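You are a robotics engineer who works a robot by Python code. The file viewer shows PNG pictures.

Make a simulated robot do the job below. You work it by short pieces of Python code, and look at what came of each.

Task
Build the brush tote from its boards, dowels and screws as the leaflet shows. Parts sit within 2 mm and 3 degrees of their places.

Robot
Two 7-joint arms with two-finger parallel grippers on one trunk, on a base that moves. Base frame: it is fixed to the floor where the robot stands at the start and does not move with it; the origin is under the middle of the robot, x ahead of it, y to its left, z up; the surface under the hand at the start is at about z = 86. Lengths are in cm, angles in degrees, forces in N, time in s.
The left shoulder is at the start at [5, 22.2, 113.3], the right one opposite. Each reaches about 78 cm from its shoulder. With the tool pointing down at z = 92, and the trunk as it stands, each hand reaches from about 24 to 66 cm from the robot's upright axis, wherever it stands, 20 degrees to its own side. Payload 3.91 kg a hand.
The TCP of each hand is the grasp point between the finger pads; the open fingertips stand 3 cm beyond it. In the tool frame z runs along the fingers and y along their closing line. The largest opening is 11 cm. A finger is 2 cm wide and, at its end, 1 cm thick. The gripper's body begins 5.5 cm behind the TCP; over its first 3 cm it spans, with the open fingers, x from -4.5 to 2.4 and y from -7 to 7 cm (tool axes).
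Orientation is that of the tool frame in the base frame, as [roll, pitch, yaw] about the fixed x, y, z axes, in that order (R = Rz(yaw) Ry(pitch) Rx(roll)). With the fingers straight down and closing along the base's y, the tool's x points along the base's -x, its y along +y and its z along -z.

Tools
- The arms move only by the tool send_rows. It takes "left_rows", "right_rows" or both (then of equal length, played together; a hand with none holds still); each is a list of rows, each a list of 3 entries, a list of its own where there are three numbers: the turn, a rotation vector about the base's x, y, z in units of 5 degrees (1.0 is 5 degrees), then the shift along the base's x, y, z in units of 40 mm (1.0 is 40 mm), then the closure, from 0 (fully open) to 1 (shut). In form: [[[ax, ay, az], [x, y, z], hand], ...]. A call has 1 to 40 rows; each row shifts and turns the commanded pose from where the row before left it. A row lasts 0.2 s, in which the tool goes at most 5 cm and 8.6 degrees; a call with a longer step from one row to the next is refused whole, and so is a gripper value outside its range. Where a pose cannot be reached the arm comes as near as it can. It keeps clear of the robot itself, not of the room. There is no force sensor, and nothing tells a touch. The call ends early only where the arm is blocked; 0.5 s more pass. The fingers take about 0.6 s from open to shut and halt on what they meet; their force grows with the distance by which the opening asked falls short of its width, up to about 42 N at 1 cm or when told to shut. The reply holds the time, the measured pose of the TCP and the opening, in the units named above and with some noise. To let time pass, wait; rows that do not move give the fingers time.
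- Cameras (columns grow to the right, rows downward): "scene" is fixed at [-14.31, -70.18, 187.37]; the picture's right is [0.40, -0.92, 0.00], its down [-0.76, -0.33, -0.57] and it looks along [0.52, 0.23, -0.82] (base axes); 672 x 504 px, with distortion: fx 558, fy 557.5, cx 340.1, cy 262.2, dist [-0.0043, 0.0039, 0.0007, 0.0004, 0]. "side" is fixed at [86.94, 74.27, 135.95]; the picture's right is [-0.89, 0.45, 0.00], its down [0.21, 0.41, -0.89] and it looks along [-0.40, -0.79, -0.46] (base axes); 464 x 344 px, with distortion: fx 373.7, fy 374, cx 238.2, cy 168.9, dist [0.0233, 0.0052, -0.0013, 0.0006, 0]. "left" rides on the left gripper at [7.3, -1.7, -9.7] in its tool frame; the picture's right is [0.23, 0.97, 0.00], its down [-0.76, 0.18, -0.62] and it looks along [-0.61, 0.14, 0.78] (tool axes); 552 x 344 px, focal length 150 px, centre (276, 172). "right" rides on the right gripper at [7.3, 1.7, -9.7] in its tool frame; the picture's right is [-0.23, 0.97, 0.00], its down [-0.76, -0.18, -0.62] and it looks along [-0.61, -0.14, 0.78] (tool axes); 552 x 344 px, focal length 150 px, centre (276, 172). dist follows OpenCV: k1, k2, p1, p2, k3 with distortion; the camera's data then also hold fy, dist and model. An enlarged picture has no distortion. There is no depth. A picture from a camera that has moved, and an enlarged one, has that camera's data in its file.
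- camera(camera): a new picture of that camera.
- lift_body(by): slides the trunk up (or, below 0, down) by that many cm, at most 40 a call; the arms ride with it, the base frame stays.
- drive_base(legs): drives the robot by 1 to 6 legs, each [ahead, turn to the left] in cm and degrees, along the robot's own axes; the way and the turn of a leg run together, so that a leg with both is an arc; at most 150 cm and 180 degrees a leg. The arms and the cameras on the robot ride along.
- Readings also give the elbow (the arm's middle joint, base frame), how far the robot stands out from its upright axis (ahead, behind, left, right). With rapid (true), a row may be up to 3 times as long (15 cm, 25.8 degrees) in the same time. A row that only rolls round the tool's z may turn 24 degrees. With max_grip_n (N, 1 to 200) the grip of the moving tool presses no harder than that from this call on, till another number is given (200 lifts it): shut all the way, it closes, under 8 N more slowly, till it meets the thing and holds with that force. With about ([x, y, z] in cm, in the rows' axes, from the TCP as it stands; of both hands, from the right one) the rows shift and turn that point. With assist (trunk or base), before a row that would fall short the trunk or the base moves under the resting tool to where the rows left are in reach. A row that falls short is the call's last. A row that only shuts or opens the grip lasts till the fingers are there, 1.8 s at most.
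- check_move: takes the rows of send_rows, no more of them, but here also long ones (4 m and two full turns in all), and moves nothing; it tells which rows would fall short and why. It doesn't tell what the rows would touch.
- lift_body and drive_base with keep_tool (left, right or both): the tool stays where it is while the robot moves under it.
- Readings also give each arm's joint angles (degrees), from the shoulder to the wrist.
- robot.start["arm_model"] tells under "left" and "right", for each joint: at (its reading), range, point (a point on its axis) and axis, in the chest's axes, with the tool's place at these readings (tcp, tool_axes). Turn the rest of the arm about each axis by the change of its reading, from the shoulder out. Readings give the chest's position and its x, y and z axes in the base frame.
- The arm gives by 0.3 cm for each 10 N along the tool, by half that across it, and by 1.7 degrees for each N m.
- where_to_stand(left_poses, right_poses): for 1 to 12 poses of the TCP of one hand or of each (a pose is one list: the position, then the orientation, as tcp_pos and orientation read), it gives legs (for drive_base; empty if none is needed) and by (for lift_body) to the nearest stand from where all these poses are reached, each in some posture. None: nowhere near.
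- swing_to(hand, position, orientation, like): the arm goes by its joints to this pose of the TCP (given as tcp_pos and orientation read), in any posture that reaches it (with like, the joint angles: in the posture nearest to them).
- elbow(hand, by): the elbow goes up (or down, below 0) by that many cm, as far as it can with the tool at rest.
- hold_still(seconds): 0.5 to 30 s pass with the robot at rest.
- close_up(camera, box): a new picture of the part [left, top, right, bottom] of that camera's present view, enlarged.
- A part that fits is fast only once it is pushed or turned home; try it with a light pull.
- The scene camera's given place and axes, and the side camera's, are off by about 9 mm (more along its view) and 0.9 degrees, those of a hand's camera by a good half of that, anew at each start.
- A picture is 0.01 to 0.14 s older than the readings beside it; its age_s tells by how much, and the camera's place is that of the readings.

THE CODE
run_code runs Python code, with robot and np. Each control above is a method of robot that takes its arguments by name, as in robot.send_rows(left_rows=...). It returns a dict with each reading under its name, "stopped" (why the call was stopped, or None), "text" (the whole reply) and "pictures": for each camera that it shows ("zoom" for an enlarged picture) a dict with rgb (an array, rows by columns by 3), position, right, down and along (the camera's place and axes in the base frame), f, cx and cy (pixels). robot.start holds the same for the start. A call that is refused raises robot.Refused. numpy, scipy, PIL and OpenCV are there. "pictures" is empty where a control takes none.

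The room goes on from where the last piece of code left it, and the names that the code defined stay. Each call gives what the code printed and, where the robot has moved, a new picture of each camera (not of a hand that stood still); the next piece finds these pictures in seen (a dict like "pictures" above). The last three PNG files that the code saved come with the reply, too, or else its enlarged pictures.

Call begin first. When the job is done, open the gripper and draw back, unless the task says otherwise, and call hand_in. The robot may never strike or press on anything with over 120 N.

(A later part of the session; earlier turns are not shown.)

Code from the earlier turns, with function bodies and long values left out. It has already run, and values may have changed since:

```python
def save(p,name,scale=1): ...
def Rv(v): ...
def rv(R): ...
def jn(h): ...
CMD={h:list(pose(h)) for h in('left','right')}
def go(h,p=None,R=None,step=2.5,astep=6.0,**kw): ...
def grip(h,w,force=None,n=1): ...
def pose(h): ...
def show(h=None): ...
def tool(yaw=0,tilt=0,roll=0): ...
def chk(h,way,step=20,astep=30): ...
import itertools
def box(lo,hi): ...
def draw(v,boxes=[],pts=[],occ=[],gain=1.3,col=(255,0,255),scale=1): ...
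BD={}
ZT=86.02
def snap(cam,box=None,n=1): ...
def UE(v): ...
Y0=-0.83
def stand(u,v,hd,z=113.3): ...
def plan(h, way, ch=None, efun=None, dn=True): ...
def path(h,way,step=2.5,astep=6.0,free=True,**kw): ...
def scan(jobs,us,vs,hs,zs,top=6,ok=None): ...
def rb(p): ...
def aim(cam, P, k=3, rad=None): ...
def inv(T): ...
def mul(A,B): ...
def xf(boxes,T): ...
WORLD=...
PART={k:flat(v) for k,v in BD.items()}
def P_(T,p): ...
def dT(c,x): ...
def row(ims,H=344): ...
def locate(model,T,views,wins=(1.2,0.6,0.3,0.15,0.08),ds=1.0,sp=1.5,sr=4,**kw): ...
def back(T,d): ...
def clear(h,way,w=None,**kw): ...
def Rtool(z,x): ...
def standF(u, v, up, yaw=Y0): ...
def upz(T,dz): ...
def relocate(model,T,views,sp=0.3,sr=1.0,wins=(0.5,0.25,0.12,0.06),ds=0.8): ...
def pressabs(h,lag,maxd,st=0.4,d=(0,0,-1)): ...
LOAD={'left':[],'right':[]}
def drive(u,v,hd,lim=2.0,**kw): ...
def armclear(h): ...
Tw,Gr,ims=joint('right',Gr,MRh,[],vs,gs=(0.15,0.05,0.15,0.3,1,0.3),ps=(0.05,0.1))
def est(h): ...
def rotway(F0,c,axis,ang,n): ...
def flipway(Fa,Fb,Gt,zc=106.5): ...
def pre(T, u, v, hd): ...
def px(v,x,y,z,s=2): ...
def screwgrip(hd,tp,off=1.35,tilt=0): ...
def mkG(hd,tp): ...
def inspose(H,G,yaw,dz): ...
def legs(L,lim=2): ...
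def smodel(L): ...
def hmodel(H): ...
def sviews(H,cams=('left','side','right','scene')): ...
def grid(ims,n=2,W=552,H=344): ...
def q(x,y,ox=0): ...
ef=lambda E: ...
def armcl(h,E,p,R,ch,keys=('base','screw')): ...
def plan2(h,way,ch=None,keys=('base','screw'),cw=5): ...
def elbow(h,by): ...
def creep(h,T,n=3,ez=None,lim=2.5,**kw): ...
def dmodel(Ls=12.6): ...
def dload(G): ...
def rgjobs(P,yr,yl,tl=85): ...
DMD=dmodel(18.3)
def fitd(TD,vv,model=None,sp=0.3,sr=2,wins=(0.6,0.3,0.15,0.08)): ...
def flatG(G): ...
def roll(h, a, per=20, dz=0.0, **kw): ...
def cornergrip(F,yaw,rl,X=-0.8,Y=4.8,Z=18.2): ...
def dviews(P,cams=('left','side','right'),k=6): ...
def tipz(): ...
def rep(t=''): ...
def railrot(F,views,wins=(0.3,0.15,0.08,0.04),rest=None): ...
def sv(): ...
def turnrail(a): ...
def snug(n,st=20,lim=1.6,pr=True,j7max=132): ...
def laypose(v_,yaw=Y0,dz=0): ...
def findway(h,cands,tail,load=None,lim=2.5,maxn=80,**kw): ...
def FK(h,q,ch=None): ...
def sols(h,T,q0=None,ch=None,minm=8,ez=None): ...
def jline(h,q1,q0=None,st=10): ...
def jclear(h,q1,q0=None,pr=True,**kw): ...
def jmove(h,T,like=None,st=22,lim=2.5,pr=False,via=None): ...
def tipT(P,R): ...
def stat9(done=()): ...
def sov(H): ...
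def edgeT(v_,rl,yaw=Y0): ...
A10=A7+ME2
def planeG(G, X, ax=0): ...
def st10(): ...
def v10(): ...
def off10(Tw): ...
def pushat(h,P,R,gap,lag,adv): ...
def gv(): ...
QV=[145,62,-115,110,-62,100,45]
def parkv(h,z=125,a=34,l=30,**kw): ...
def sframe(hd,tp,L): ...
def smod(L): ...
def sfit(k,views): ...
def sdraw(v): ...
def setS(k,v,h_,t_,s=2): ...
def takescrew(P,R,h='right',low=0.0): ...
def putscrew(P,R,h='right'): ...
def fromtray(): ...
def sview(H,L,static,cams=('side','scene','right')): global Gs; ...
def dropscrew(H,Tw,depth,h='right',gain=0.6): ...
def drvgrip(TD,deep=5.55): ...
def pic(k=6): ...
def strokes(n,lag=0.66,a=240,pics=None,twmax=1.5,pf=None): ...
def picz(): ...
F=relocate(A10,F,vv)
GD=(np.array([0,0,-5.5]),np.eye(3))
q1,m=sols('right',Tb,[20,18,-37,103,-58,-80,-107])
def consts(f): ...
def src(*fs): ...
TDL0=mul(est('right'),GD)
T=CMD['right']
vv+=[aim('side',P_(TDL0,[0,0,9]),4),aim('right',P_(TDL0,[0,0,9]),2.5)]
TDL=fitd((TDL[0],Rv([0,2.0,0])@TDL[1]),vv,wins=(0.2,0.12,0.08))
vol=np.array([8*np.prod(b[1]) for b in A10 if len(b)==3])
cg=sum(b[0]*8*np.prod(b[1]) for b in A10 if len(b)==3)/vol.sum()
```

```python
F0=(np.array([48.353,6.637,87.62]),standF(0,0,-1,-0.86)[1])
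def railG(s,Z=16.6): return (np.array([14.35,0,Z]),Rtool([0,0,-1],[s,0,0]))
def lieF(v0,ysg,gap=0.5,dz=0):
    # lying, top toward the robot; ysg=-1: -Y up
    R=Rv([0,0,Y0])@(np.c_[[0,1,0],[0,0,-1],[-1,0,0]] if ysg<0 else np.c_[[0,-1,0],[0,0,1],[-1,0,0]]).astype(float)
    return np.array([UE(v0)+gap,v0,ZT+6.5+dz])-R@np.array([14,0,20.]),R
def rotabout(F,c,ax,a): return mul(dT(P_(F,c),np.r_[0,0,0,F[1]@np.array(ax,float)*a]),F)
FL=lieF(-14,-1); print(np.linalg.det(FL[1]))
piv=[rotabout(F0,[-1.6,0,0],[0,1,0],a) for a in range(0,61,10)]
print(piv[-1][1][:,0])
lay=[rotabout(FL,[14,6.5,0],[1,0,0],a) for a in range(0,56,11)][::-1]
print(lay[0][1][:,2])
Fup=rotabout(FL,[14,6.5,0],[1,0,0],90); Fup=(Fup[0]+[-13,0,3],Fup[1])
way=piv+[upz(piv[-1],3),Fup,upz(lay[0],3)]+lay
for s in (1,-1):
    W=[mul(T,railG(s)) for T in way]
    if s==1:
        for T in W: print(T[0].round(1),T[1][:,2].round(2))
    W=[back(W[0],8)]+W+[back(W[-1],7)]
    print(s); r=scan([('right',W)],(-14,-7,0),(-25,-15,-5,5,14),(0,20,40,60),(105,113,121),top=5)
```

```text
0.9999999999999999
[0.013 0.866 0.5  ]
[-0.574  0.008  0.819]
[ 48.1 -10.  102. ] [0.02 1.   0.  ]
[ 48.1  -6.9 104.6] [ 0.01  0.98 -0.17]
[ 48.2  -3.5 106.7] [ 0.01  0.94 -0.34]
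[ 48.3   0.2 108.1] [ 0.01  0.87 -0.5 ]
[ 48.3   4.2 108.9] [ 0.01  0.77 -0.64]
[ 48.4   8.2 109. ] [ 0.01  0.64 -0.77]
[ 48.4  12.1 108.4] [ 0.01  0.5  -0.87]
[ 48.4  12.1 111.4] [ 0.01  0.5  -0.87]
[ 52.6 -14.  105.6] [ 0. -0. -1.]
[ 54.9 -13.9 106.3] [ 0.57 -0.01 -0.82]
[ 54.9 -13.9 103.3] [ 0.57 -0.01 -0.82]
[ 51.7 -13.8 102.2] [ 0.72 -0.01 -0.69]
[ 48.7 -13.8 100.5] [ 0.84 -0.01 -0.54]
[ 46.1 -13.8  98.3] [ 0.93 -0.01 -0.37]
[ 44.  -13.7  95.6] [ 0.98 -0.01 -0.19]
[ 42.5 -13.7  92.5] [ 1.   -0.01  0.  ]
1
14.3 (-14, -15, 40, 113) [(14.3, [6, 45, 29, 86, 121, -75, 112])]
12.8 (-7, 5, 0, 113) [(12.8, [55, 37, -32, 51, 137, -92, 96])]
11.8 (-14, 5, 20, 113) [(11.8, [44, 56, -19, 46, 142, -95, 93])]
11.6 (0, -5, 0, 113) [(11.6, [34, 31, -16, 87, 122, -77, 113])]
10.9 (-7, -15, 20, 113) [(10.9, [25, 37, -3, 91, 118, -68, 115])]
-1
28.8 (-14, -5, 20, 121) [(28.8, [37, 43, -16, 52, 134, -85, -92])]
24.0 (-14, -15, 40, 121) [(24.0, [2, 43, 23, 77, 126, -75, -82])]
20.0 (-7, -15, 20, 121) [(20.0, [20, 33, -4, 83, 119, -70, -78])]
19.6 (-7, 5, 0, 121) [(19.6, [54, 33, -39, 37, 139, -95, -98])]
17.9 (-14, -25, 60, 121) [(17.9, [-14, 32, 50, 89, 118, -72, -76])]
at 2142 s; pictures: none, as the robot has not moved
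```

```python
T=(np.array([26,12,112.]),tool(10,88,180)); print(clear('right',[CMD['right'],T]),chk('right',[T],10,20)[:80])
go('right',*T); show(); print(armclear('right'))
drive(-14,-5,20); show()
Gr=railG(-1); W=[mul(T,Gr) for T in way]; Tpre=back(W[0],11)
m=plan2('right',[Tpre]+W+[back(W[-1],7)],keys=()); print(m)
q1,mm=sols('right',Tpre,m[1]); print(q1,mm,jclear('right',q1))
```

```text
near right {'body': -3.6}
-3.6342036986140798 right hand would fall short: row 2 (row 2: joint 4 at its end (1 is at the shoul
Traceback (most recent call last):
  File "code262", line 3, in <module>
    go('right',*T); show(); print(armclear('right'))
    ~~^^^^^^^^^^^^
  File "code8", line 68, in go
    def go(h,p=None,R=None,step=2.5,astep=6.0,**kw): return path(h,[(p,R)],step,astep,**kw)
                                                            ~~~~^^^^^^^^^^^^^^^^^^^^^^^^^^^
  File "code26", line 81, in path
    r=_path(h,way,step,astep,**kw)
  File "code22", line 6, in path
    if 'every row' not in t: raise RuntimeError(t)
                             ^^^^^^^^^^^^^^^^^^^^^
RuntimeError: right hand would fall short: row 2 (row 2: joint 4 at its end (1 is at the shoulder); short by 5.8 cm and 4.0 degrees; the last pose is in reach with the trunk moved by -30.0 cm; with assist the robot looks for a place from which the rows are in reach)
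at 2142 s; pictures: scene, side
```

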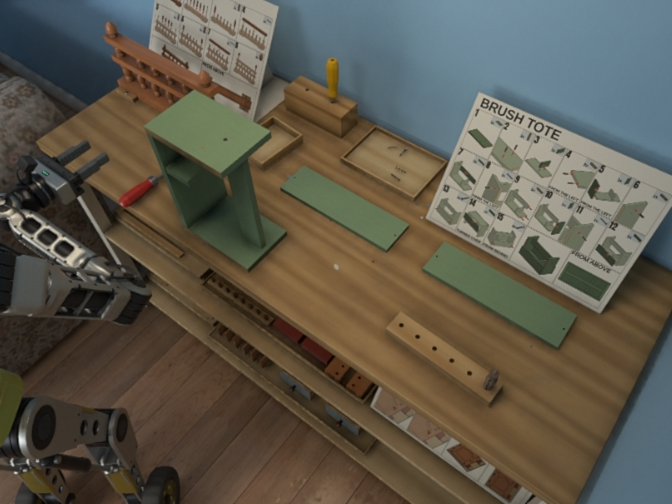

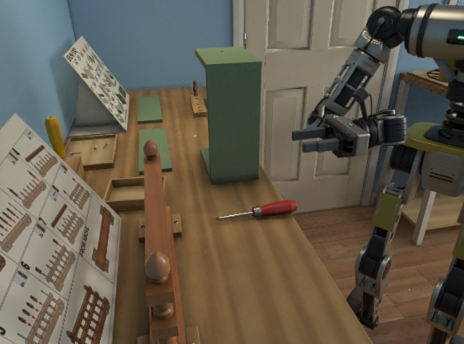

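```python
parkv('right',z=130); print(armclear('right'))
drive(-14,-5,20); show()
Gr=railG(-1); W=[mul(T,Gr) for T in way]; Tpre=back(W[0],11)
m=plan2('right',[Tpre]+W+[back(W[-1],7)],keys=()); print(m)
q1,mm=sols('right',Tpre,m[1]); print(q1,mm,jclear('right',q1))
```

```text
near right {'base': -0.8}
to [ -2. 132.  31. 104. -45.  96.  31.] margin 15 clear -4.2
Traceback (most recent call last):
  File "code263", line 2, in <module>
    parkv('right',z=130); print(armclear('right'))
    ~~~~~^^^^^^^^^^^^^^^
  File "code232", line 5, in parkv
    else: jmove(h,T,like=QV,**kw)
          ~~~~~^^^^^^^^^^^^^^^^^^
  File "code200", line 14, in jmove
    q1,m=sols(h,T,like);c=jclear(h,q1);print('to',q1.round(),'margin',round(m),'clear',c);assert c>lim
                                                                                                 ^^^^^
AssertionError
at 2142 s; pictures: none, as the robot has not moved
```

```python
print(QV)
for T,lk in [((rb([42,-14,135]),tool(36.1,0,180)),[146,23,-117,73,-42,105,34]),((np.array([38,22,128.]),tool(5,88,180)),jn('right')),((np.array([36,24,126.]),tool(15,88,180)),jn('right'))]:
    q1,m=sols('right',T,lk); print(q1.round(),m,jclear('right',q1),chk('right',[T],10,20)[:60])
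```

```text
[145, 62, -115, 110, -62, 100, 45]
[ 152.   20. -126.   72.  -35.  102.   39.] 12.512817615113363 4.8 right hand would fall short: row 2, 3, 4, 5 (row 2: joint 6,
[  47.    6.  -27.  129.  -41. -102. -157.] 13.002808635836487 10.7 every row is in reach
[  48.   17.  -34.  133.  -28. -104. -145.] 10.566834890369648 9.2 every row is in reach
at 2142 s; pictures: scene, side
```

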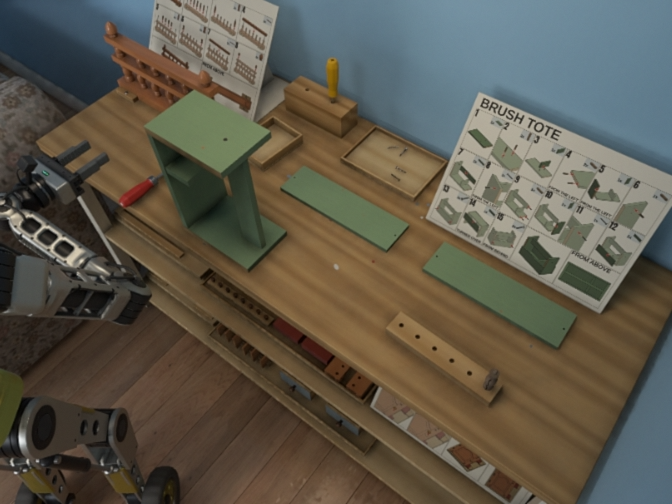

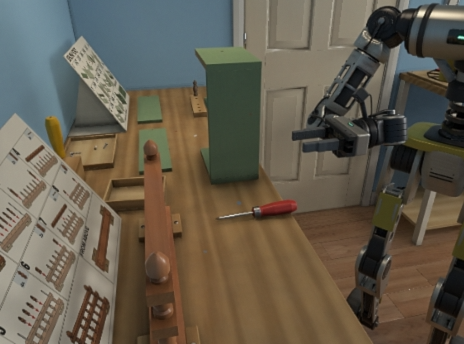

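```python
go('right',[39,22,128.],tool(5,88,180)); show('right'); print(armclear('right'))
drive(-14,-5,20); show()
Gr=railG(-1); W=[mul(T,Gr) for T in way]; Tpre=back(W[0],11)
m=plan2('right',[Tpre]+W+[back(W[-1],7)],keys=()); print(m)
for T in (Tpre,upz(back(Tpre,5),8)):
    q1,mm=sols('right',T,m[1]); print(q1.round(),mm,jclear('right',q1))
```

```text
right [ 38.92  21.93 128.05] err [-0.08 -0.07  0.05] [ 0.1  0.1 -0.1] w 5.18 q [  52   17  -32  128  -32 -107 -147]
(np.float64(9.0), 'base')
base [-13.5  -4.7  20.6] ([[0.0, 52.0], [-16.0, 0.0], [0.0, -68.0]], np.float64(8.1), 'base')
left [  7.69  35.02 125.03] err [0. 0. 0.] [0. 0. 0.] w 3.98 q [ 152   65 -118  112  -60  104   46]
right [ 39.23  -9.38 127.95] err [0. 0. 0.] [0. 0. 0.] w 5.18 q [  52   17  -32  127  -33 -107 -147]
(24.9, array([ 37.,  44., -14.,  46., 134., -90., -95.]), array([ 19., -38., 106.]))
near right {'base': -0.8}
[ 37.  44. -14.  46. 134. -90. -95.] 24.897626483865537 -5.0
near right {'base': -0.8}
[ 41.  55. -17.  50. 142. -92. -87.] 21.99675163180825 -2.3
at 2151 s; pictures: scene, right, left, side
```

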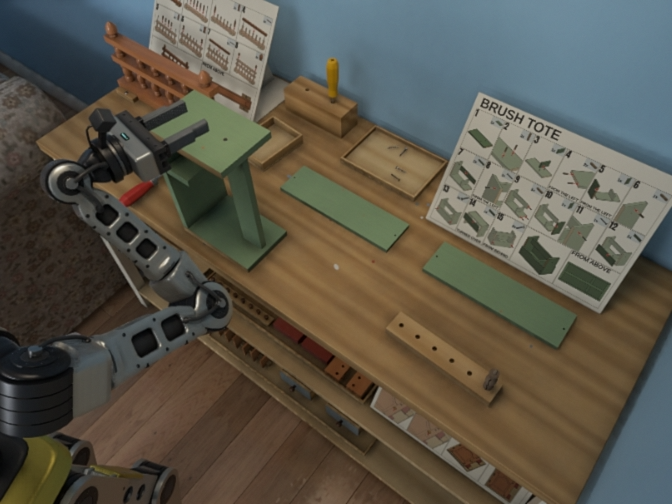

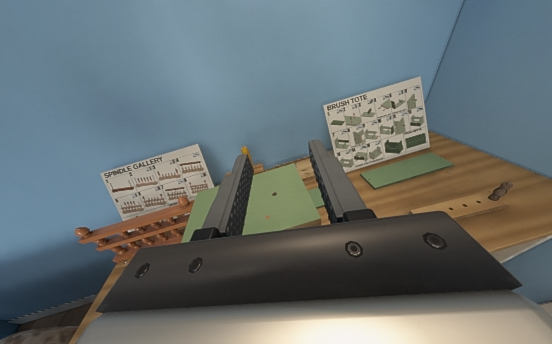

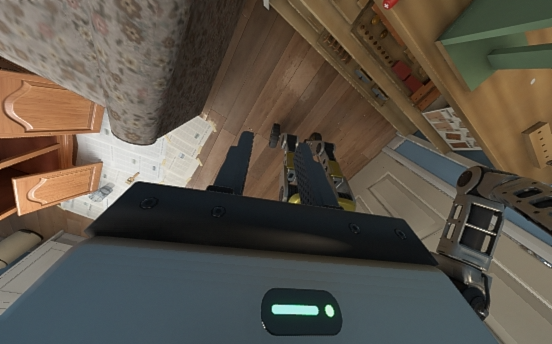

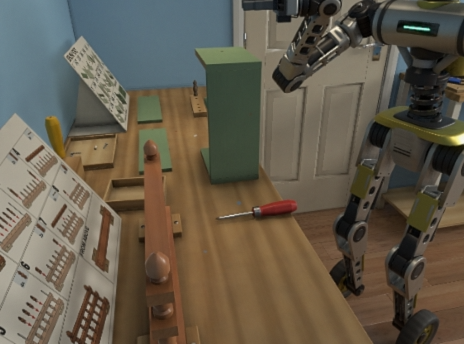

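```python
out=[]
for u_,v_,z_ in itertools.product((40,46),(-24,-32,-40),(120,128,135)):
    T=(np.array([u_,v_,z_],float),Tpre[1])
    try:
        q1,mm=sols('right',T,m[1]); out.append((jclear('right',q1,pr=False),round(mm),(u_,v_,z_),q1.round()))
    except Exception as e: pass
out.sort(key=lambda o:-o[0])
for o in out[:8]: print(o)
```

```text
(np.float64(-0.4), 9, (40, -40, 135), array([-24., 106.,  25.,  44.,  13., 106., 101.]))
(np.float64(-0.8), 28, (40, -24, 120), array([ 20.,  56.,  15.,  86., 136., -83., -61.]))
(np.float64(-0.8), 25, (40, -24, 128), array([ 33.,  62.,   8.,  85., 139., -81., -52.]))
(np.float64(-0.8), 27, (40, -24, 135), array([ 52.,  63.,  -1.,  80., 137., -84., -43.]))
(np.float64(-0.8), 20, (40, -32, 120), array([ 16.,  64.,  18.,  73., 144., -93., -68.]))
(np.float64(-0.8), 20, (40, -32, 128), array([ 32.,  67.,  12.,  72., 144., -94., -57.]))
(np.float64(-0.8), 20, (40, -32, 135), array([ 55.,  69.,  -2.,  67., 142., -95., -49.]))
(np.float64(-0.8), 9, (40, -40, 120), array([  23.,   74.,    4.,   53.,  155., -106.,  -78.]))
at 2151 s; pictures: none, as the robot has not moved
```

```python
print({h:[j['range'] for j in robot.start['arm_model'][h]['joints']] for h in ('right',)} if 'joints' in robot.start['arm_model']['right'] else robot.start['arm_model']['right'])
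Tm=(np.array([50,-42,124.]),tool(0,88,180)); print(chk('right',[(np.array([39,-35,128.]),tool(-10,88,180)),Tm],10,20)[:80], clear('right',[CMD['right'],(np.array([39,-35,128.]),tool(-10,88,180)),Tm]))
qm,mm=sols('right',Tm); print(qm.round(),mm)
for u_,v_,z_ in itertools.product((42,46),(-26,-32),(112,120)):
    T=(np.array([u_,v_,z_],float),Tpre[1]); q1,mm=sols('right',T,m[1]); print((u_,v_,z_),q1.round(),round(mm),jclear('right',q1,qm,pr=False))
```

```text
{'at': [-5.14, 123.93, 35.17, 102.88, -49.0, 105.56, -148.89], 'range': [[-66.0, 170.0], [-23.0, 147.0], [-147.0, 147.0], [2.0, 144.0], [-164.0, 164.0], [-115.0, 115.0], [-172.0, 172.0]], 'point': [[5.0, -15.78, 0.0], [5.0, -22.22, 0.0], [5.45, -29.63, 4.96], [8.2, -46.27, 17.35], [16.28, -43.15, 21.09], [32.42, -33.39, 26.35], [32.42, -33.39, 20.85]], 'axis': [[0.0, -1.0, 0.0], [-0.996, 0.0, 0.0897], [0.05, -0.8297, 0.556], [-0.5129, 0.4563, 0.7271], [0.8243, 0.4984, 0.2686], [-0.5175, 0.8557, 0.0002], [0.0001, 0.0003, -1.0]], 'slides': [False, False, False, False, False, False, False], 'tcp': [32.43, -33.39, 7.35], 'tool_axes': [[-1.0, -0.0009, -0.0001], [-0.0009, 1.0, 0.0003], [0.0001, 0.0003, -1.0]]}
every row is in reach 9.16100797196267
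[ 61. 105. -62. 109.   7. -26. -89.] 35.322090902429295
(42, -26, 112) [ 17.  55.   9.  74. 138. -87. -76.] 26 9.9
(42, -26, 120) [ 26.  57.  11.  77. 136. -87. -64.] 28 8.3
(42, -32, 112) [ 18.  61.   7.  63. 144. -96. -81.] 19 13.2
(42, -32, 120) [ 25.  64.   9.  67. 144. -95. -70.] 20 14.1
(46, -26, 112) [ 33.  55.  -4.  60. 138. -91. -80.] 24 10.1
(46, -26, 120) [ 40.  57.  -3.  64. 136. -91. -68.] 24 9.2
(46, -32, 112) [  39.   60.  -12.   46.  143. -100.  -86.] 15 12.9
(46, -32, 120) [ 46.  63. -11.  51. 142. -99. -74.] 16 15.2
at 2151 s; pictures: scene, side
```

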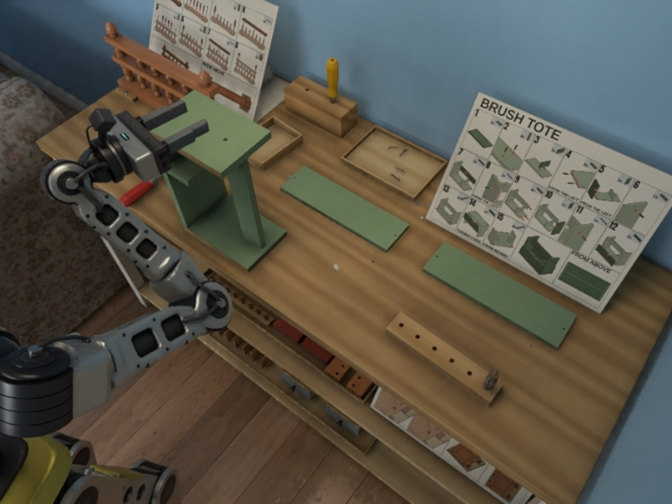

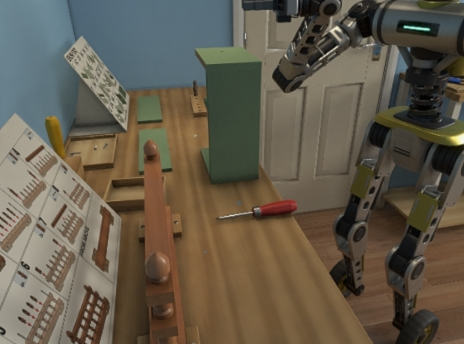

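```python
path('right',[(np.array([39,-35,128.]),tool(-10,88,180)),Tm]); show('right'); print(armclear('right'))
jmove('right',(np.array([44,-29,113.]),Tpre[1]),like=[25,58,3,65,140,-92,-80])
print(clear('right',[CMD['right'],Tpre]),chk('right',[Tpre]+W,10,20)[:80])
grip('right',5.0)
go('right',*Tpre); show('right'); print(armclear('right'))
vv=[snap('right'),aim('right',P_(F0,[14,0,17]),2.2),aim('scene',P_(F0,[14,0,10]),3),aim('side',P_(F0,[14,0,10]),2.3)]
Fm=locate(A10,F0,vv,wins=(0.5,0.25,0.12),sp=0.3,sr=1)
save(grid([draw(v,xf(A10,Fm)) for v in vv]),'a.png')
```

```text
right [ 50.2  -42.01 123.9 ] err [ 0.12 -0.01 -0.06] [-0.1 -0.2 -0.1] w 5.18 q [  -6   62   37  109   35  -42 -153]
(np.float64(25.9), 'base')
to [ 26.  57.   3.  63. 139. -93. -78.] margin 22 clear 12.9
right [ 44.08 -29.01 112.98] err [ 0.05 -0.   -0.01] [0.  0.2 0. ] w 5.18 q [ 27  55   7  63 135 -95 -76]
4.95000000000001 every row is in reach
right [ 47.9  -20.99 101.93] err [-0.03 -0.02 -0.03] [ 0.   0.1 -0. ] w 5.01 q [ 35  40  -2  47 124 -94 -91]
(np.float64(9.2), 'bar')
 fit [0.067 0.109 0.131] n 672 med 0.039 sd [0.   0.01 0.03]
at 2169 s; pictures: scene, right, side, t.png, a.png
```

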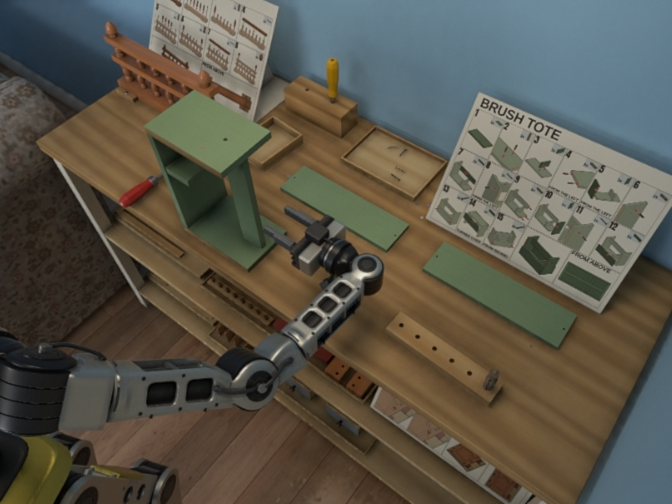

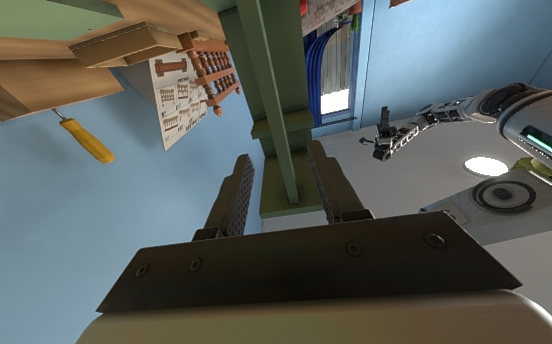

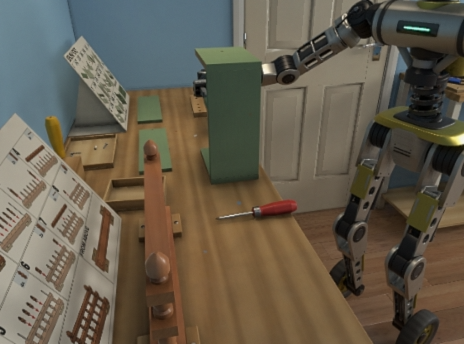

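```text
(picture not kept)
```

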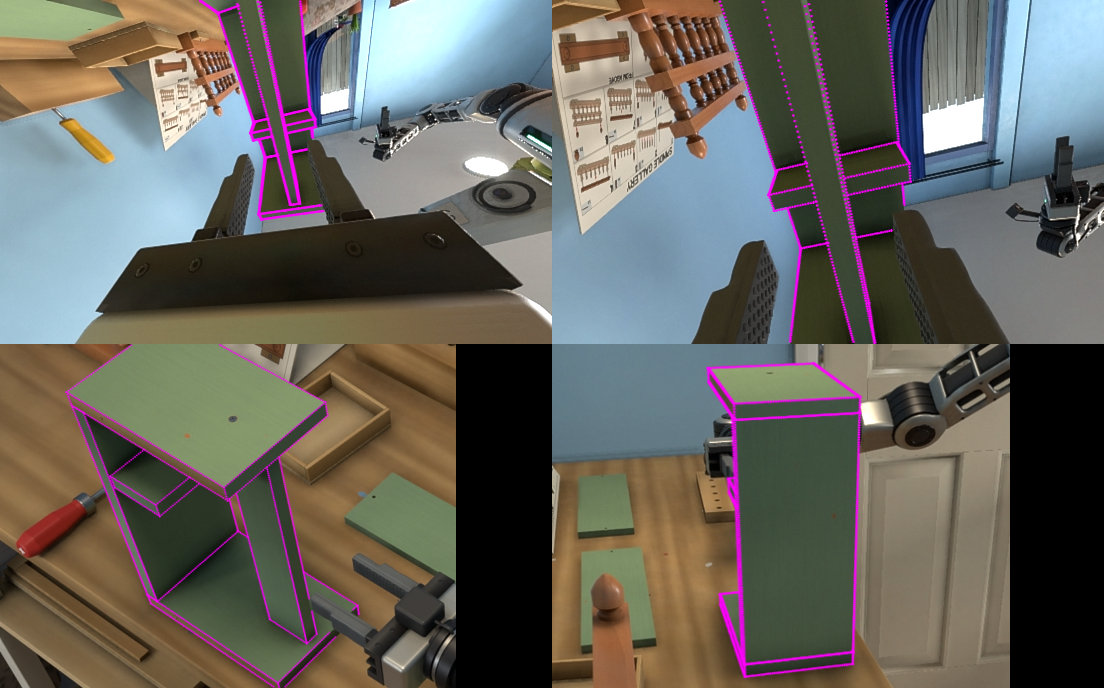

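```python
F0=Fm; Tg=mul(F0,Gr)
go('right',*back(Tg,4),step=2); go('right',*Tg,step=1.2); show('right')
print(grip('right',0,force=200,n=3)); show('right')
piv=[rotabout(F0,[-1.6,0,0],[0,1,0],a) for a in range(0,61,5)]
for k in (1,2,4):
    path('right',[mul(T,Gr) for T in piv[max(1,k-1):k+1]] if k>2 else [mul(piv[k],Gr)],step=1,astep=2.5,free=False,tol=1.2); show('right')
Fn=mul(pose('right'),inv(Gr))
vv=[snap('right'),aim('scene',P_(Fn,[14,0,10]),3),aim('side',P_(Fn,[14,0,10]),2.3)]
save(grid([draw(v,xf(A10,Fn)) for v in vv]),'a.png')
```

```text
right [ 48.22  -9.85 102.01] err [0.03 0.01 0.03] [ 0.   0.2 -0.1] w 5.01 q [ 36  32  -8  57 119 -80 -86]
1.55
right [ 48.22  -9.83 101.99] err [0.02 0.02 0.01] [ 0.3 -0.1 -0.2] w 1.55 q [ 36  31  -7  57 120 -80 -87]
right [ 48.25  -8.34 103.23] err [ 0.04  0.05 -0.13] [ 0.6 -0.   0. ] w 1.55 q [ 37  32 -10  61 116 -77 -81]
right [ 48.27  -6.94 104.51] err [ 0.04 -0.11 -0.1 ] [ 0.6 -0.   0.1] w 1.55 q [ 40  34 -15  65 113 -74 -76]
right [ 48.17  -3.32 106.63] err [-0.1   0.07 -0.06] [ 0.2  0.1 -0.3] w 1.55 q [ 46  35 -22  70 104 -72 -63]
at 2176 s; pictures: scene, right, side, t.png, a.png
```

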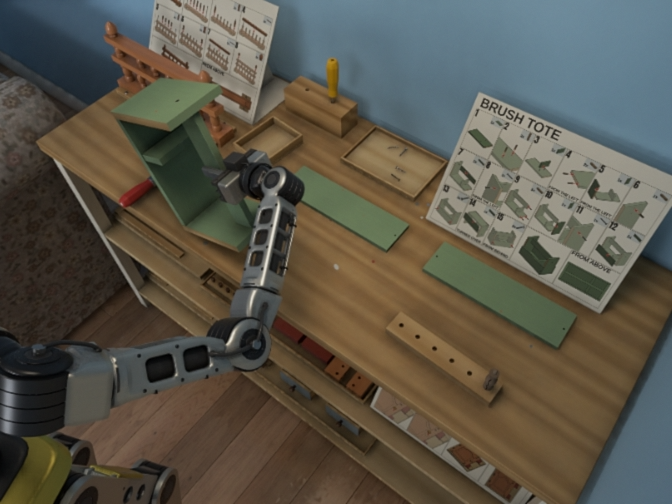

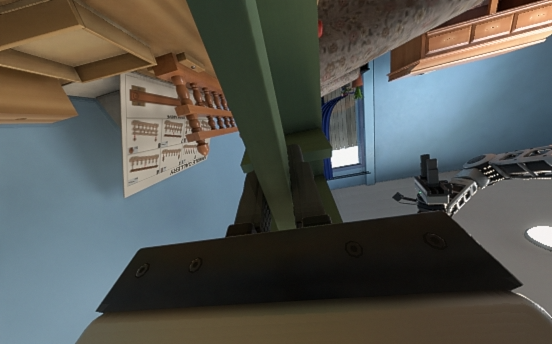

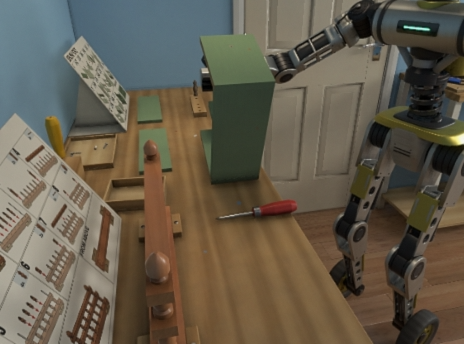

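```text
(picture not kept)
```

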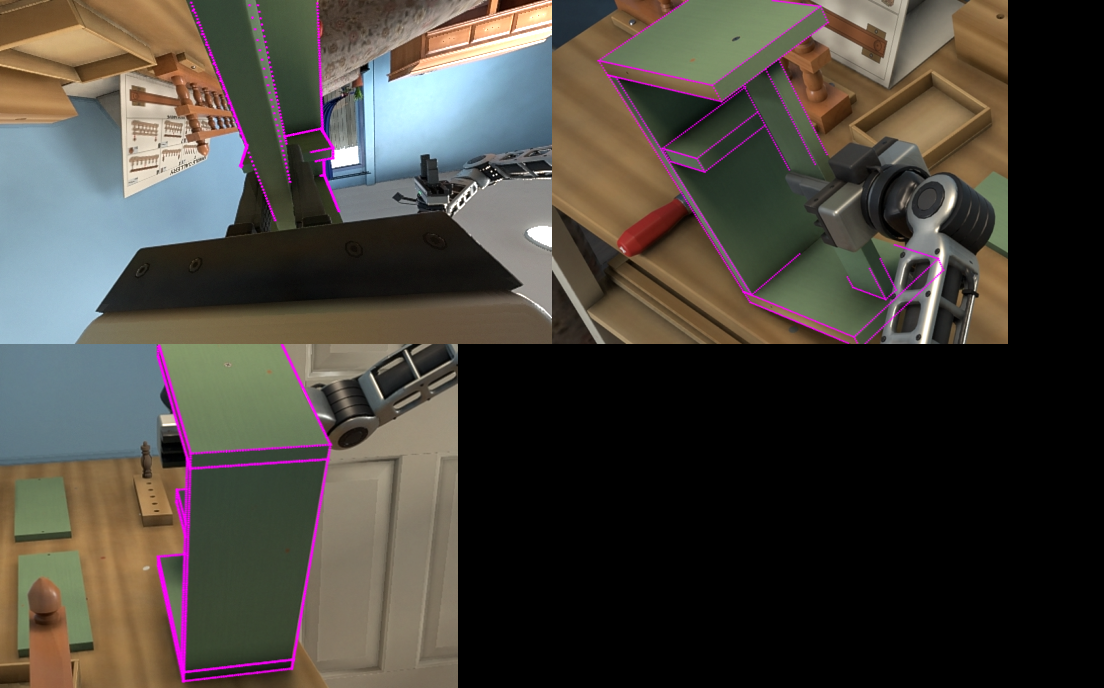

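```python
del PART['base']; LOAD['right']=xf(A10,inv(Gr))
path('right',[mul(T,Gr) for T in piv[5:9]],step=1.2,astep=3,free=False,tol=1.2); show('right')
path('right',[mul(T,Gr) for T in piv[9:]],step=1.2,astep=3,free=False,tol=1.2); show('right'); print(armclear('right'))
Fup=rotabout(FL,[14,6.5,0],[1,0,0],90); Fup=(Fup[0]+[-15,0,4],Fup[1])
Fa=upz(piv[-1],3); Fb=(rotabout(Fa,[14.35,0,16.6],[0,1,0],15)[0]+[0,-14,-2],rotabout(Fa,[14.35,0,16.6],[0,1,0],15)[1])
w_=[mul(T,Gr) for T in (Fa,Fb,Fup)]
print(clear('right',w_,load=LOAD['right']), chk('right',w_,10,20)[:80])
go('right',*w_[0],step=1,free=False,tol=1.2); show('right')
path('right',w_[1:],step=1.5,astep=3,free=False,tol=1.2); show('right')
Fn=mul(pose('right'),inv(Gr))
vv=[snap('right'),aim('scene',P_(Fn,[14,0,10]),3),aim('side',P_(Fn,[14,0,10]),2.3)]
save(grid([draw(v,xf(A10,Fn)) for v in vv]),'a.png')
```

```text
right [ 48.38   4.32 108.81] err [ 0.01  0.04 -0.1 ] [-0.1  0.  -0.2] w 1.55 q [ 64  26 -38  65  86 -77 -46]
right [ 48.5   12.28 108.08] err [ 0.03  0.02 -0.29] [-1.3  0.  -0.2] w 1.55 q [ 81   6 -51  38  74 -84 -44]
(np.float64(22.6), 'rack')
2.8980050837500855 every row is in reach
right [ 48.52  12.43 111.42] err [0.05 0.17 0.05] [-0.2  0.  -0.1] w 1.55 q [ 85   6 -50  37  74 -86 -43]
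right [ 50.6  -14.09 106.6 ] err [ 0.01 -0.06 -0.02] [ 0.3 -0.   0.2] w 1.55 q [  80   35  -59   58   69 -106  -51]
at 2187 s; pictures: scene, right, side, t.png, a.png
```

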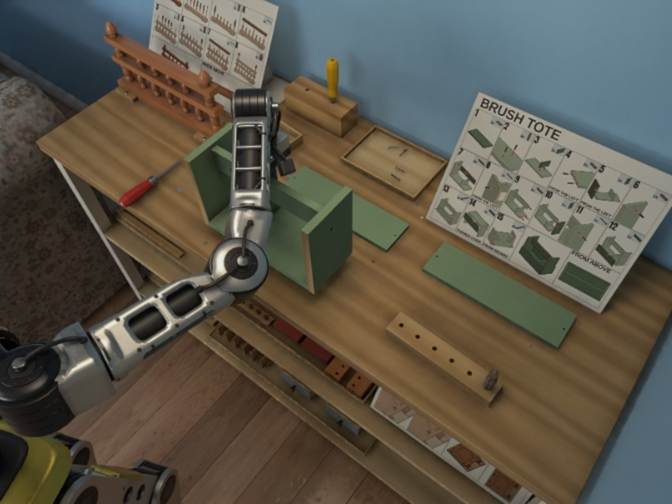

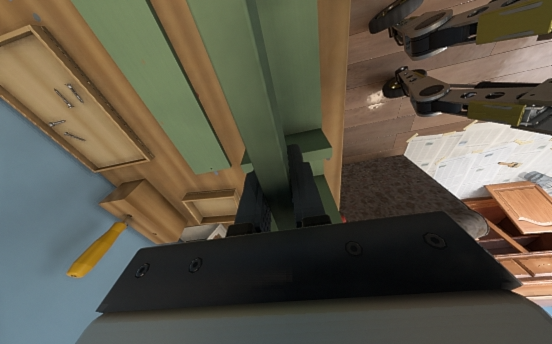

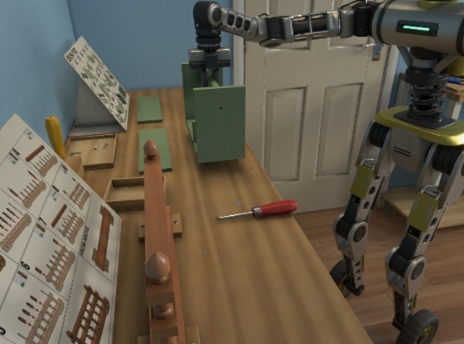

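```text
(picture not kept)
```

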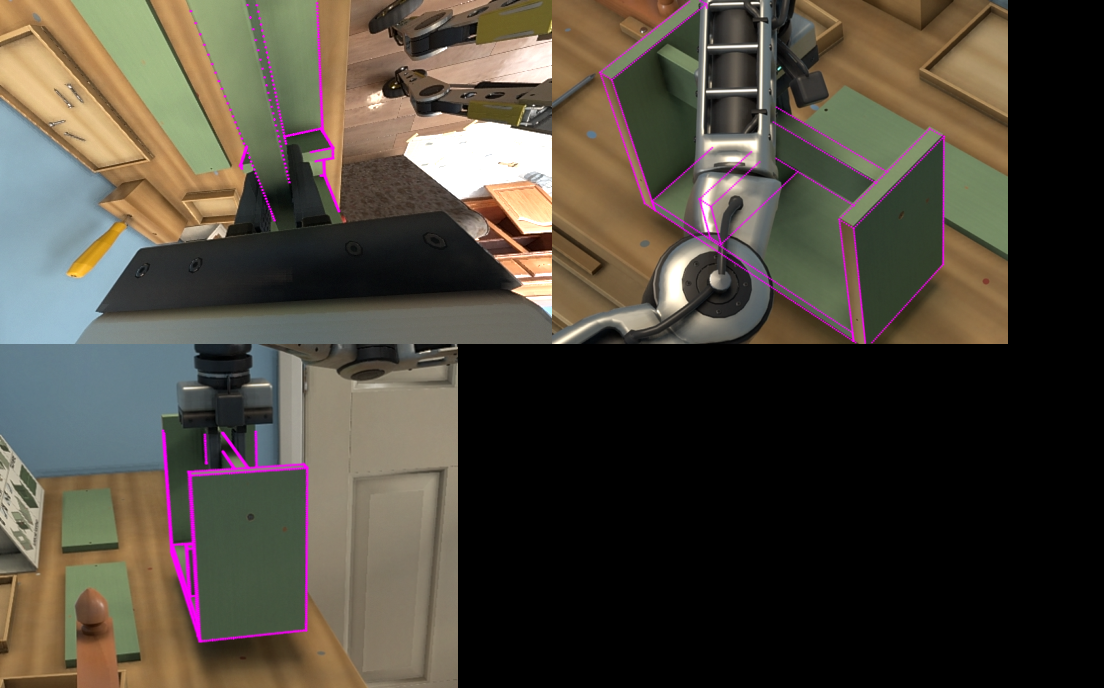

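```python
Ft=relocate(A10,Fn,vv,sp=0.2,sr=1.0,wins=(0.4,0.2,0.1))
print((Ft[0]-Fn[0]).round(2), rv(Ft[1]@Fn[1].T).round(2), Ft[1].round(3))
Gr2=mul(inv(Ft),est('right')); print(Gr2[0],rv(Gr2[1]@Gr[1].T))
lay=[rotabout(FL,[14,6.5,0],[1,0,0],a) for a in range(0,56,5)][::-1]
w_=[mul(T,Gr) for T in [upz(lay[0],3)]+lay]
print(clear('right',w_[:1],load=LOAD['right']),clear('right',w_), chk('right',w_+[back(w_[-1],8)],10,20)[:200])
```

```text
fit [ 0.046  0.05   0.08  -0.249  0.006  0.018] n 554 med 0.024 sd [0.01 0.01 0.01 0.04 0.04 0.03]
[0.05 0.01 0.14] [-0.25  0.01  0.02] [[ 0.01  -1.     0.   ]
 [ 1.     0.01  -0.001]
 [ 0.001  0.     1.   ]]
[14.281  0.049 16.523] [-0.004 -0.159 -0.087]
2.999999999999993 1.6029011310881351 every row is in reach
at 2187 s; pictures: scene, side
```

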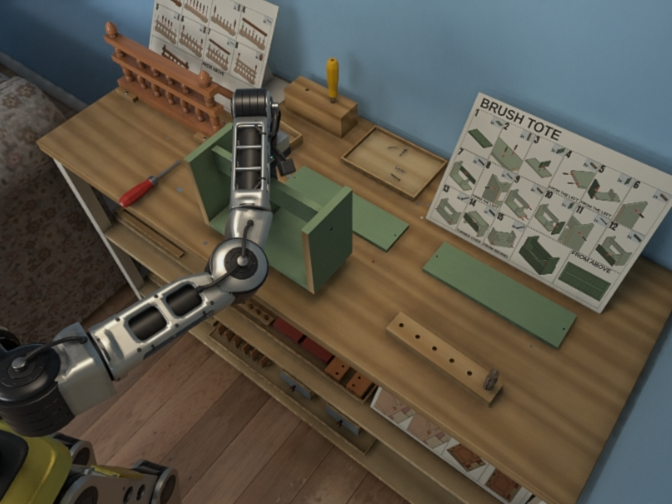

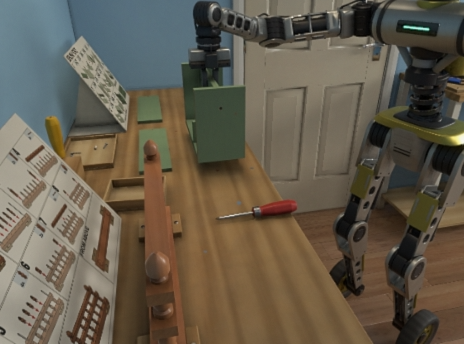

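```python
FL=lieF(-14,-1,gap=-0.5)
lay=[rotabout(FL,[14,6.5,0],[1,0,0],a) for a in range(0,56,5)][::-1]
w_=[mul(T,Gr) for T in lay]
go('right',*upz(w_[0],3),step=1.2,astep=3,free=False,tol=1.2); show('right')
go('right',*upz(w_[0],0.6),step=0.8,free=False,tol=1.2); show('right')
go('right',*upz(w_[0],0.0),step=0.3,free=False,tol=1.2); show('right')
path('right',w_[1:6],step=1,astep=2.5,free=False,tol=1.2); show('right'); print(armclear('right'))
path('right',w_[6:-1],step=1,astep=2.5,free=False,tol=1.2); show('right'); print(armclear('right'))
Fn=mul(pose('right'),inv(Gr))
vv=[snap('right'),aim('scene',P_(Fn,[14,0,10]),3),aim('side',P_(Fn,[14,0,10]),2.3)]
save(grid([draw(v,xf(A10,Fn)) for v in vv]),'a.png')
```

```text
right [ 53.86 -13.77 106.26] err [-0.04  0.11 -0.09] [-0.1  0.5  0.2] w 1.55 q [ 71  46 -62  86  48 -83 -36]
right [ 53.84 -13.92 103.83] err [-0.06 -0.04 -0.12] [-0.   0.   0.5] w 1.55 q [ 68  47 -62  86  46 -80 -35]
right [ 53.95 -13.83 103.25] err [ 0.06  0.05 -0.1 ] [0.  0.  0.4] w 1.55 q [ 68  47 -62  86  45 -79 -35]
right [ 46.77 -13.72  99.9 ] err [-0.2   0.06 -0.05] [ 0.2 -0.  -0.2] w 1.55 q [ 55  56 -71 113   8 -76  -5]
(np.float64(19.3), 'table')
right [ 42.11 -13.67  93.87] err [-0.02  0.04 -0.07] [-0.  -0.4  0.3] w 1.55 q [ 38  51 -81 109 -39 -82  18]
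(np.float64(12.6), 'table')
at 2196 s; pictures: scene, right, side, t.png, a.png
```

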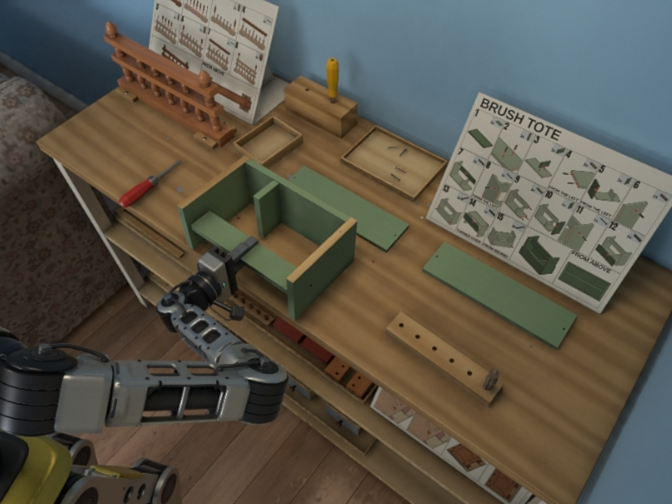

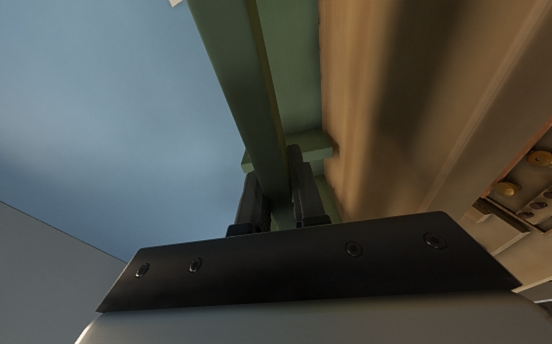

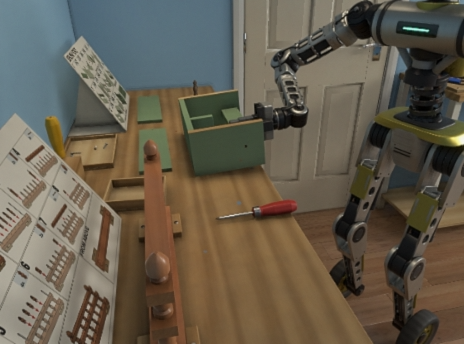

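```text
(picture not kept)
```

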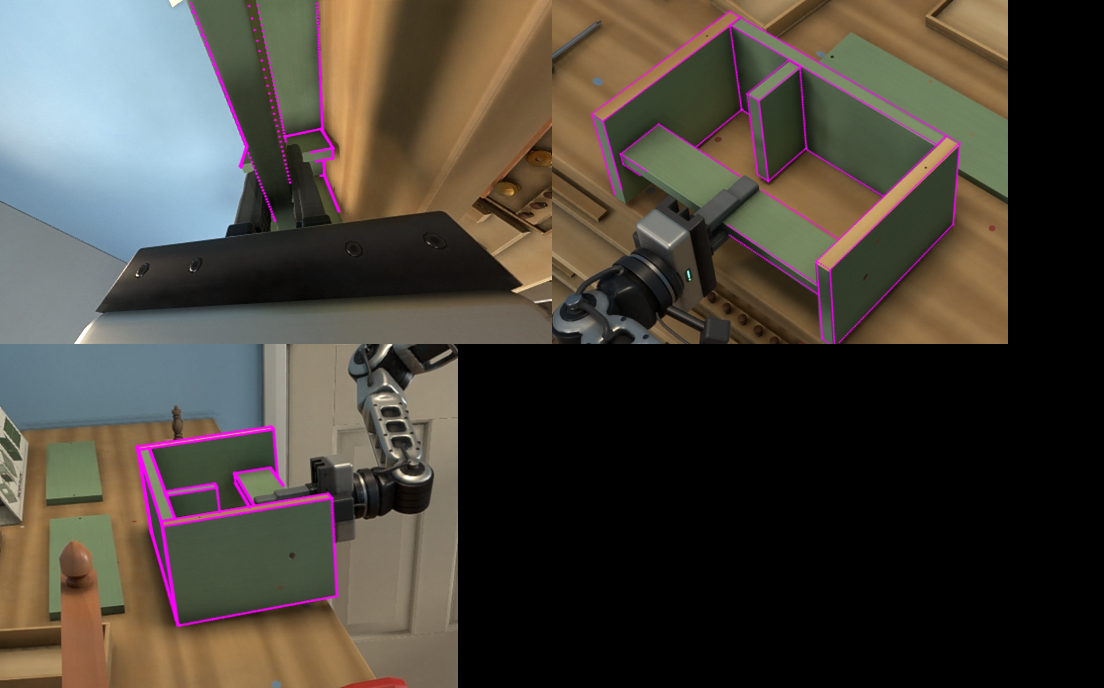

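```python
go('right',*w_[-1],step=0.5,astep=1.3,free=False,tol=1.2); show('right')
grip('right',2.2,n=2); grip('right',4.5); LOAD['right']=[]; show('right')
F=FL; PART['base']=xf(A10,F)
T=back(CMD['right'],9); print(chk('right',[T],10,20)[:80])
go('right',*T,step=1.5); show('right')
vv=[snap('right'),aim('scene',P_(F,[14,0,10]),3),aim('side',P_(F,[14,0,10]),2.3)]
F=locate(A10,F,vv,wins=(0.5,0.25,0.12,0.06),sp=0.3,sr=1); PART['base']=xf(A10,F); print(F)
save(grid([draw(v,xf(A10,F)) for v in vv]),'a.png')
```

```text
right [ 41.37 -13.65  92.5 ] err [-0.13  0.05 -0.02] [-0.1 -0.1  0.2] w 1.55 q [ 36  49 -82 104 -47 -84  22]
right [ 41.48 -13.69  92.36] err [-0.02  0.01 -0.16] [-0.1 -0.1  0.2] w 4.45 q [ 36  49 -82 104 -47 -84  22]
every row is in reach
right [ 32.43 -13.56  92.42] err [-0.05  0.01 -0.08] [-0.1 -0.1  0.2] w 4.45 q [ 28  48 -86 115 -55 -96  19]
 fit [-0.087  0.    -0.24 ] n 696 med 0.033 sd [0.01 0.01 0.03]
(array([ 57.734, -28.322,  92.52 ]), array([[ 0.019,  0.   , -1.   ],
       [ 1.   ,  0.   ,  0.019],
       [ 0.   , -1.   ,  0.   ]]))
at 2201 s; pictures: scene, right, side, t.png, a.png
```

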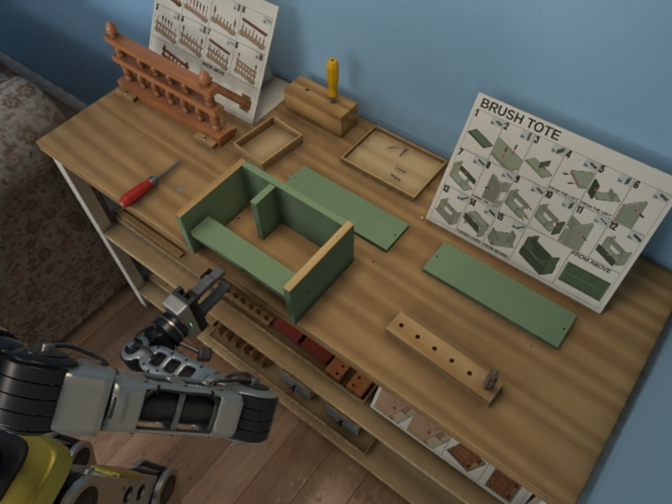

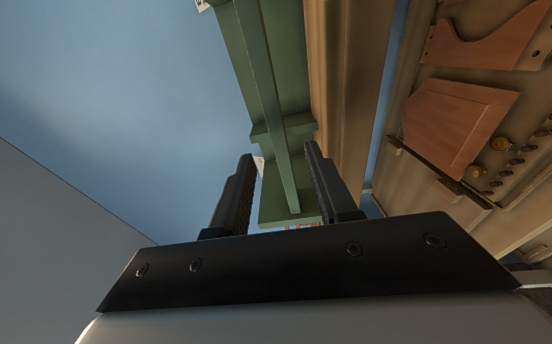

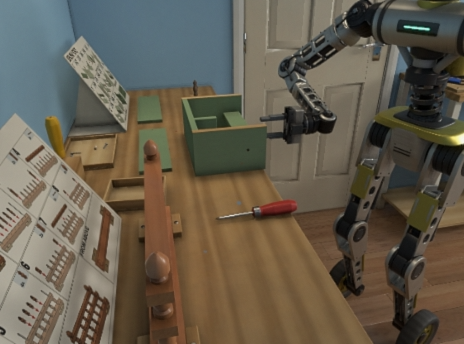

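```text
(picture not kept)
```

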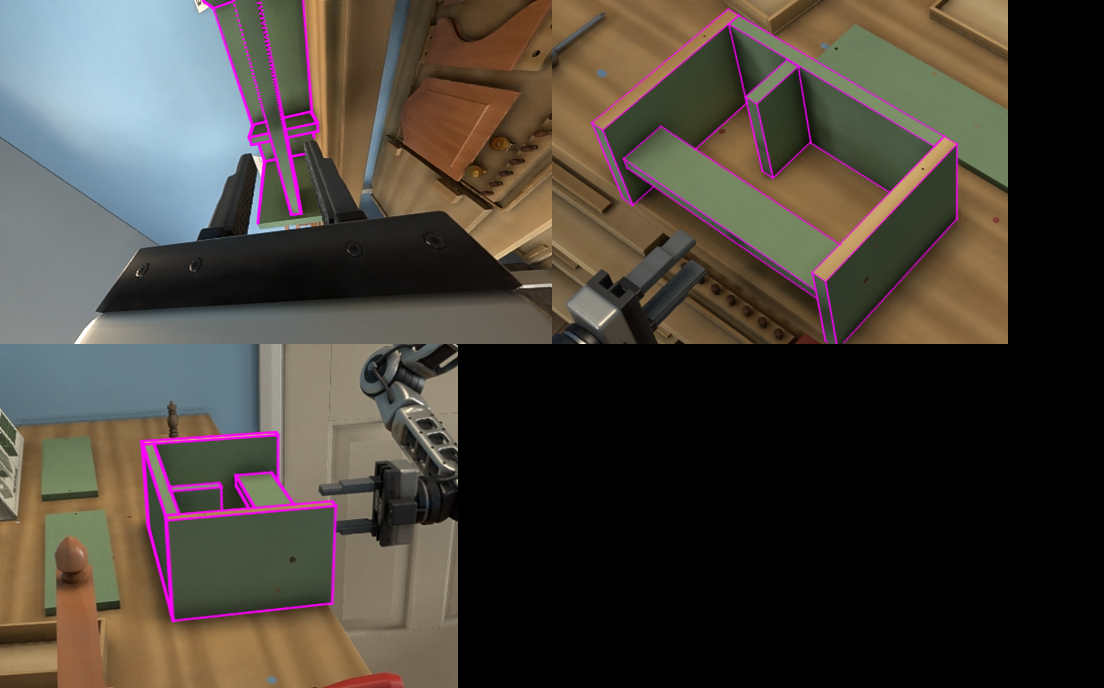

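```python
SL,SW,STH=31.2,9.0,1.2
MS=[box([-SL/2,-SW/2,-STH/2],[SL/2,SW/2,STH/2])]   # board frame: x length, y width, z normal
def sideT(k): 
    b=BD[k];return np.array([b[0],b[1],ZT+0.6]),Rv([0,0,90+b[2]])
def sgrip(T,off,s,up=1,tip=0.15):
    # grip across the width from the +z (up=1) or -z side; camera toward s*x; tips 'tip' short of the far face
    return mul(T,(np.array([off,0,up*(3-0.6+tip)]),Rtool([0,0,-up],[s,0,0])))
Tside=(P_(F,[14,-6.5-0.6,4.5]),np.c_[F[1][:,0],np.cross(-F[1][:,1],F[1][:,0]),-F[1][:,1]]); print(Tside)
for s in (1,-1):
    Tp=sgrip(sideT('side1'),0,s); print('pick cam',s)
    r=scan([('right',[upz(Tp,18),Tp])],(-8,0,6),(-30,-20,-10,0),(-15,0,15,30),(113,121),top=4)
    Tq=sgrip(Tside,0,s); print('place cam',s)
    r=scan([('left',[upz(Tq,8),Tq])],(-8,0,6),(-30,-20,-10),(-15,0,15,30),(113,121),top=4)
```

```text
(array([ 53.496, -14.24 ,  99.62 ]), array([[ 0.019, -1.   , -0.   ],
       [ 1.   ,  0.019, -0.   ],
       [ 0.   ,  0.   ,  1.   ]]))
pick cam 1
30.3 (6, -20, 30, 121) [(30.3, [110, 41, -115, 69, -72, 85, -35])]
29.4 (6, 0, 15, 121) [(29.4, [109, 42, -116, 62, -72, 86, -58])]
29.3 (6, -10, 15, 121) [(29.3, [108, 28, -118, 57, -66, 84, -50])]
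29.0 (6, -30, 30, 121) [(29.0, [106, 22, -116, 50, -66, 85, -36])]
place cam 1
32.3 (6, -10, -15, 121) [(32.3, [116, 22, -111, 88, 115, -81, -17])]
31.4 (6, -20, -15, 121) [(31.4, [118, 41, -112, 101, 110, -84, -21])]
31.3 (0, -30, 0, 121) [(31.3, [114, 25, -115, 72, 115, -84, -50])]
30.4 (6, -30, 0, 121) [(30.4, [115, 34, -110, 91, 110, -85, -38])]
pick cam -1
30.3 (6, -20, 30, 121) [(30.3, [110, 41, -115, 69, 108, -85, -35])]
29.4 (6, 0, 15, 121) [(29.4, [109, 42, -116, 63, -72, 86, 122])]
29.2 (6, -10, 15, 121) [(29.2, [108, 28, -118, 57, -66, 84, 130])]
29.0 (6, -30, 30, 121) [(29.0, [106, 22, -116, 50, 114, -85, -36])]
place cam -1
32.2 (6, -10, -15, 121) [(32.2, [116, 22, -111, 88, -65, 81, -17])]
31.4 (6, -20, -15, 121) [(31.4, [118, 41, -112, 101, -70, 84, -21])]
31.3 (0, -30, 0, 121) [(31.3, [114, 25, -115, 72, 115, -84, 130])]
30.4 (6, -30, 0, 121) [(30.4, [115, 34, -110, 91, -70, 85, -38])]
at 2201 s; pictures: none, as the robot has not moved
```

```python
import time
S_=(4,-20,10,121); CH=stand(*S_); t0=time.time()
def rbS(p,S=S_): return np.array([S[0],S[1],0])+Rv([0,0,S[2]])@np.array(p,float)
out=[]
Tp=sgrip(sideT('side1'),-3.2,1); Gb=mul(inv(Tp),sideT('side1'))
for a,l,z,psi,inc,ro in itertools.product((38,46),(-4,4),(120,128),(75,90,105),(-15,0,15),(0,45,-45)):
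    Th=(rbS([a,l,z]),tool(S_[2]+psi,90+inc,180+ro))
    m1=plan('right',[upz(Tp,22),Th],CH)
    if m1[0]<8: continue
    for s in (1,-1):
        Tl=sgrip(mul(Th,Gb),0,s,-1); Tq=sgrip(Tside,0,-s)
        m2=plan('left',[back(Tl,9),Tl,upz(Tq,15),Tq],CH)
        out.append((min(m1[0],m2[0]),(a,l,z,psi,inc,ro,s),m1[:2],m2[:2]))
    if time.time()-t0>200: print('cut');break
out.sort(key=lambda o:-o[0])
for o in out[:10]: print(o)
print(len(out),time.time()-t0)
```

```text
0 7.283491611480713
at 2201 s; pictures: none, as the robot has not moved
```

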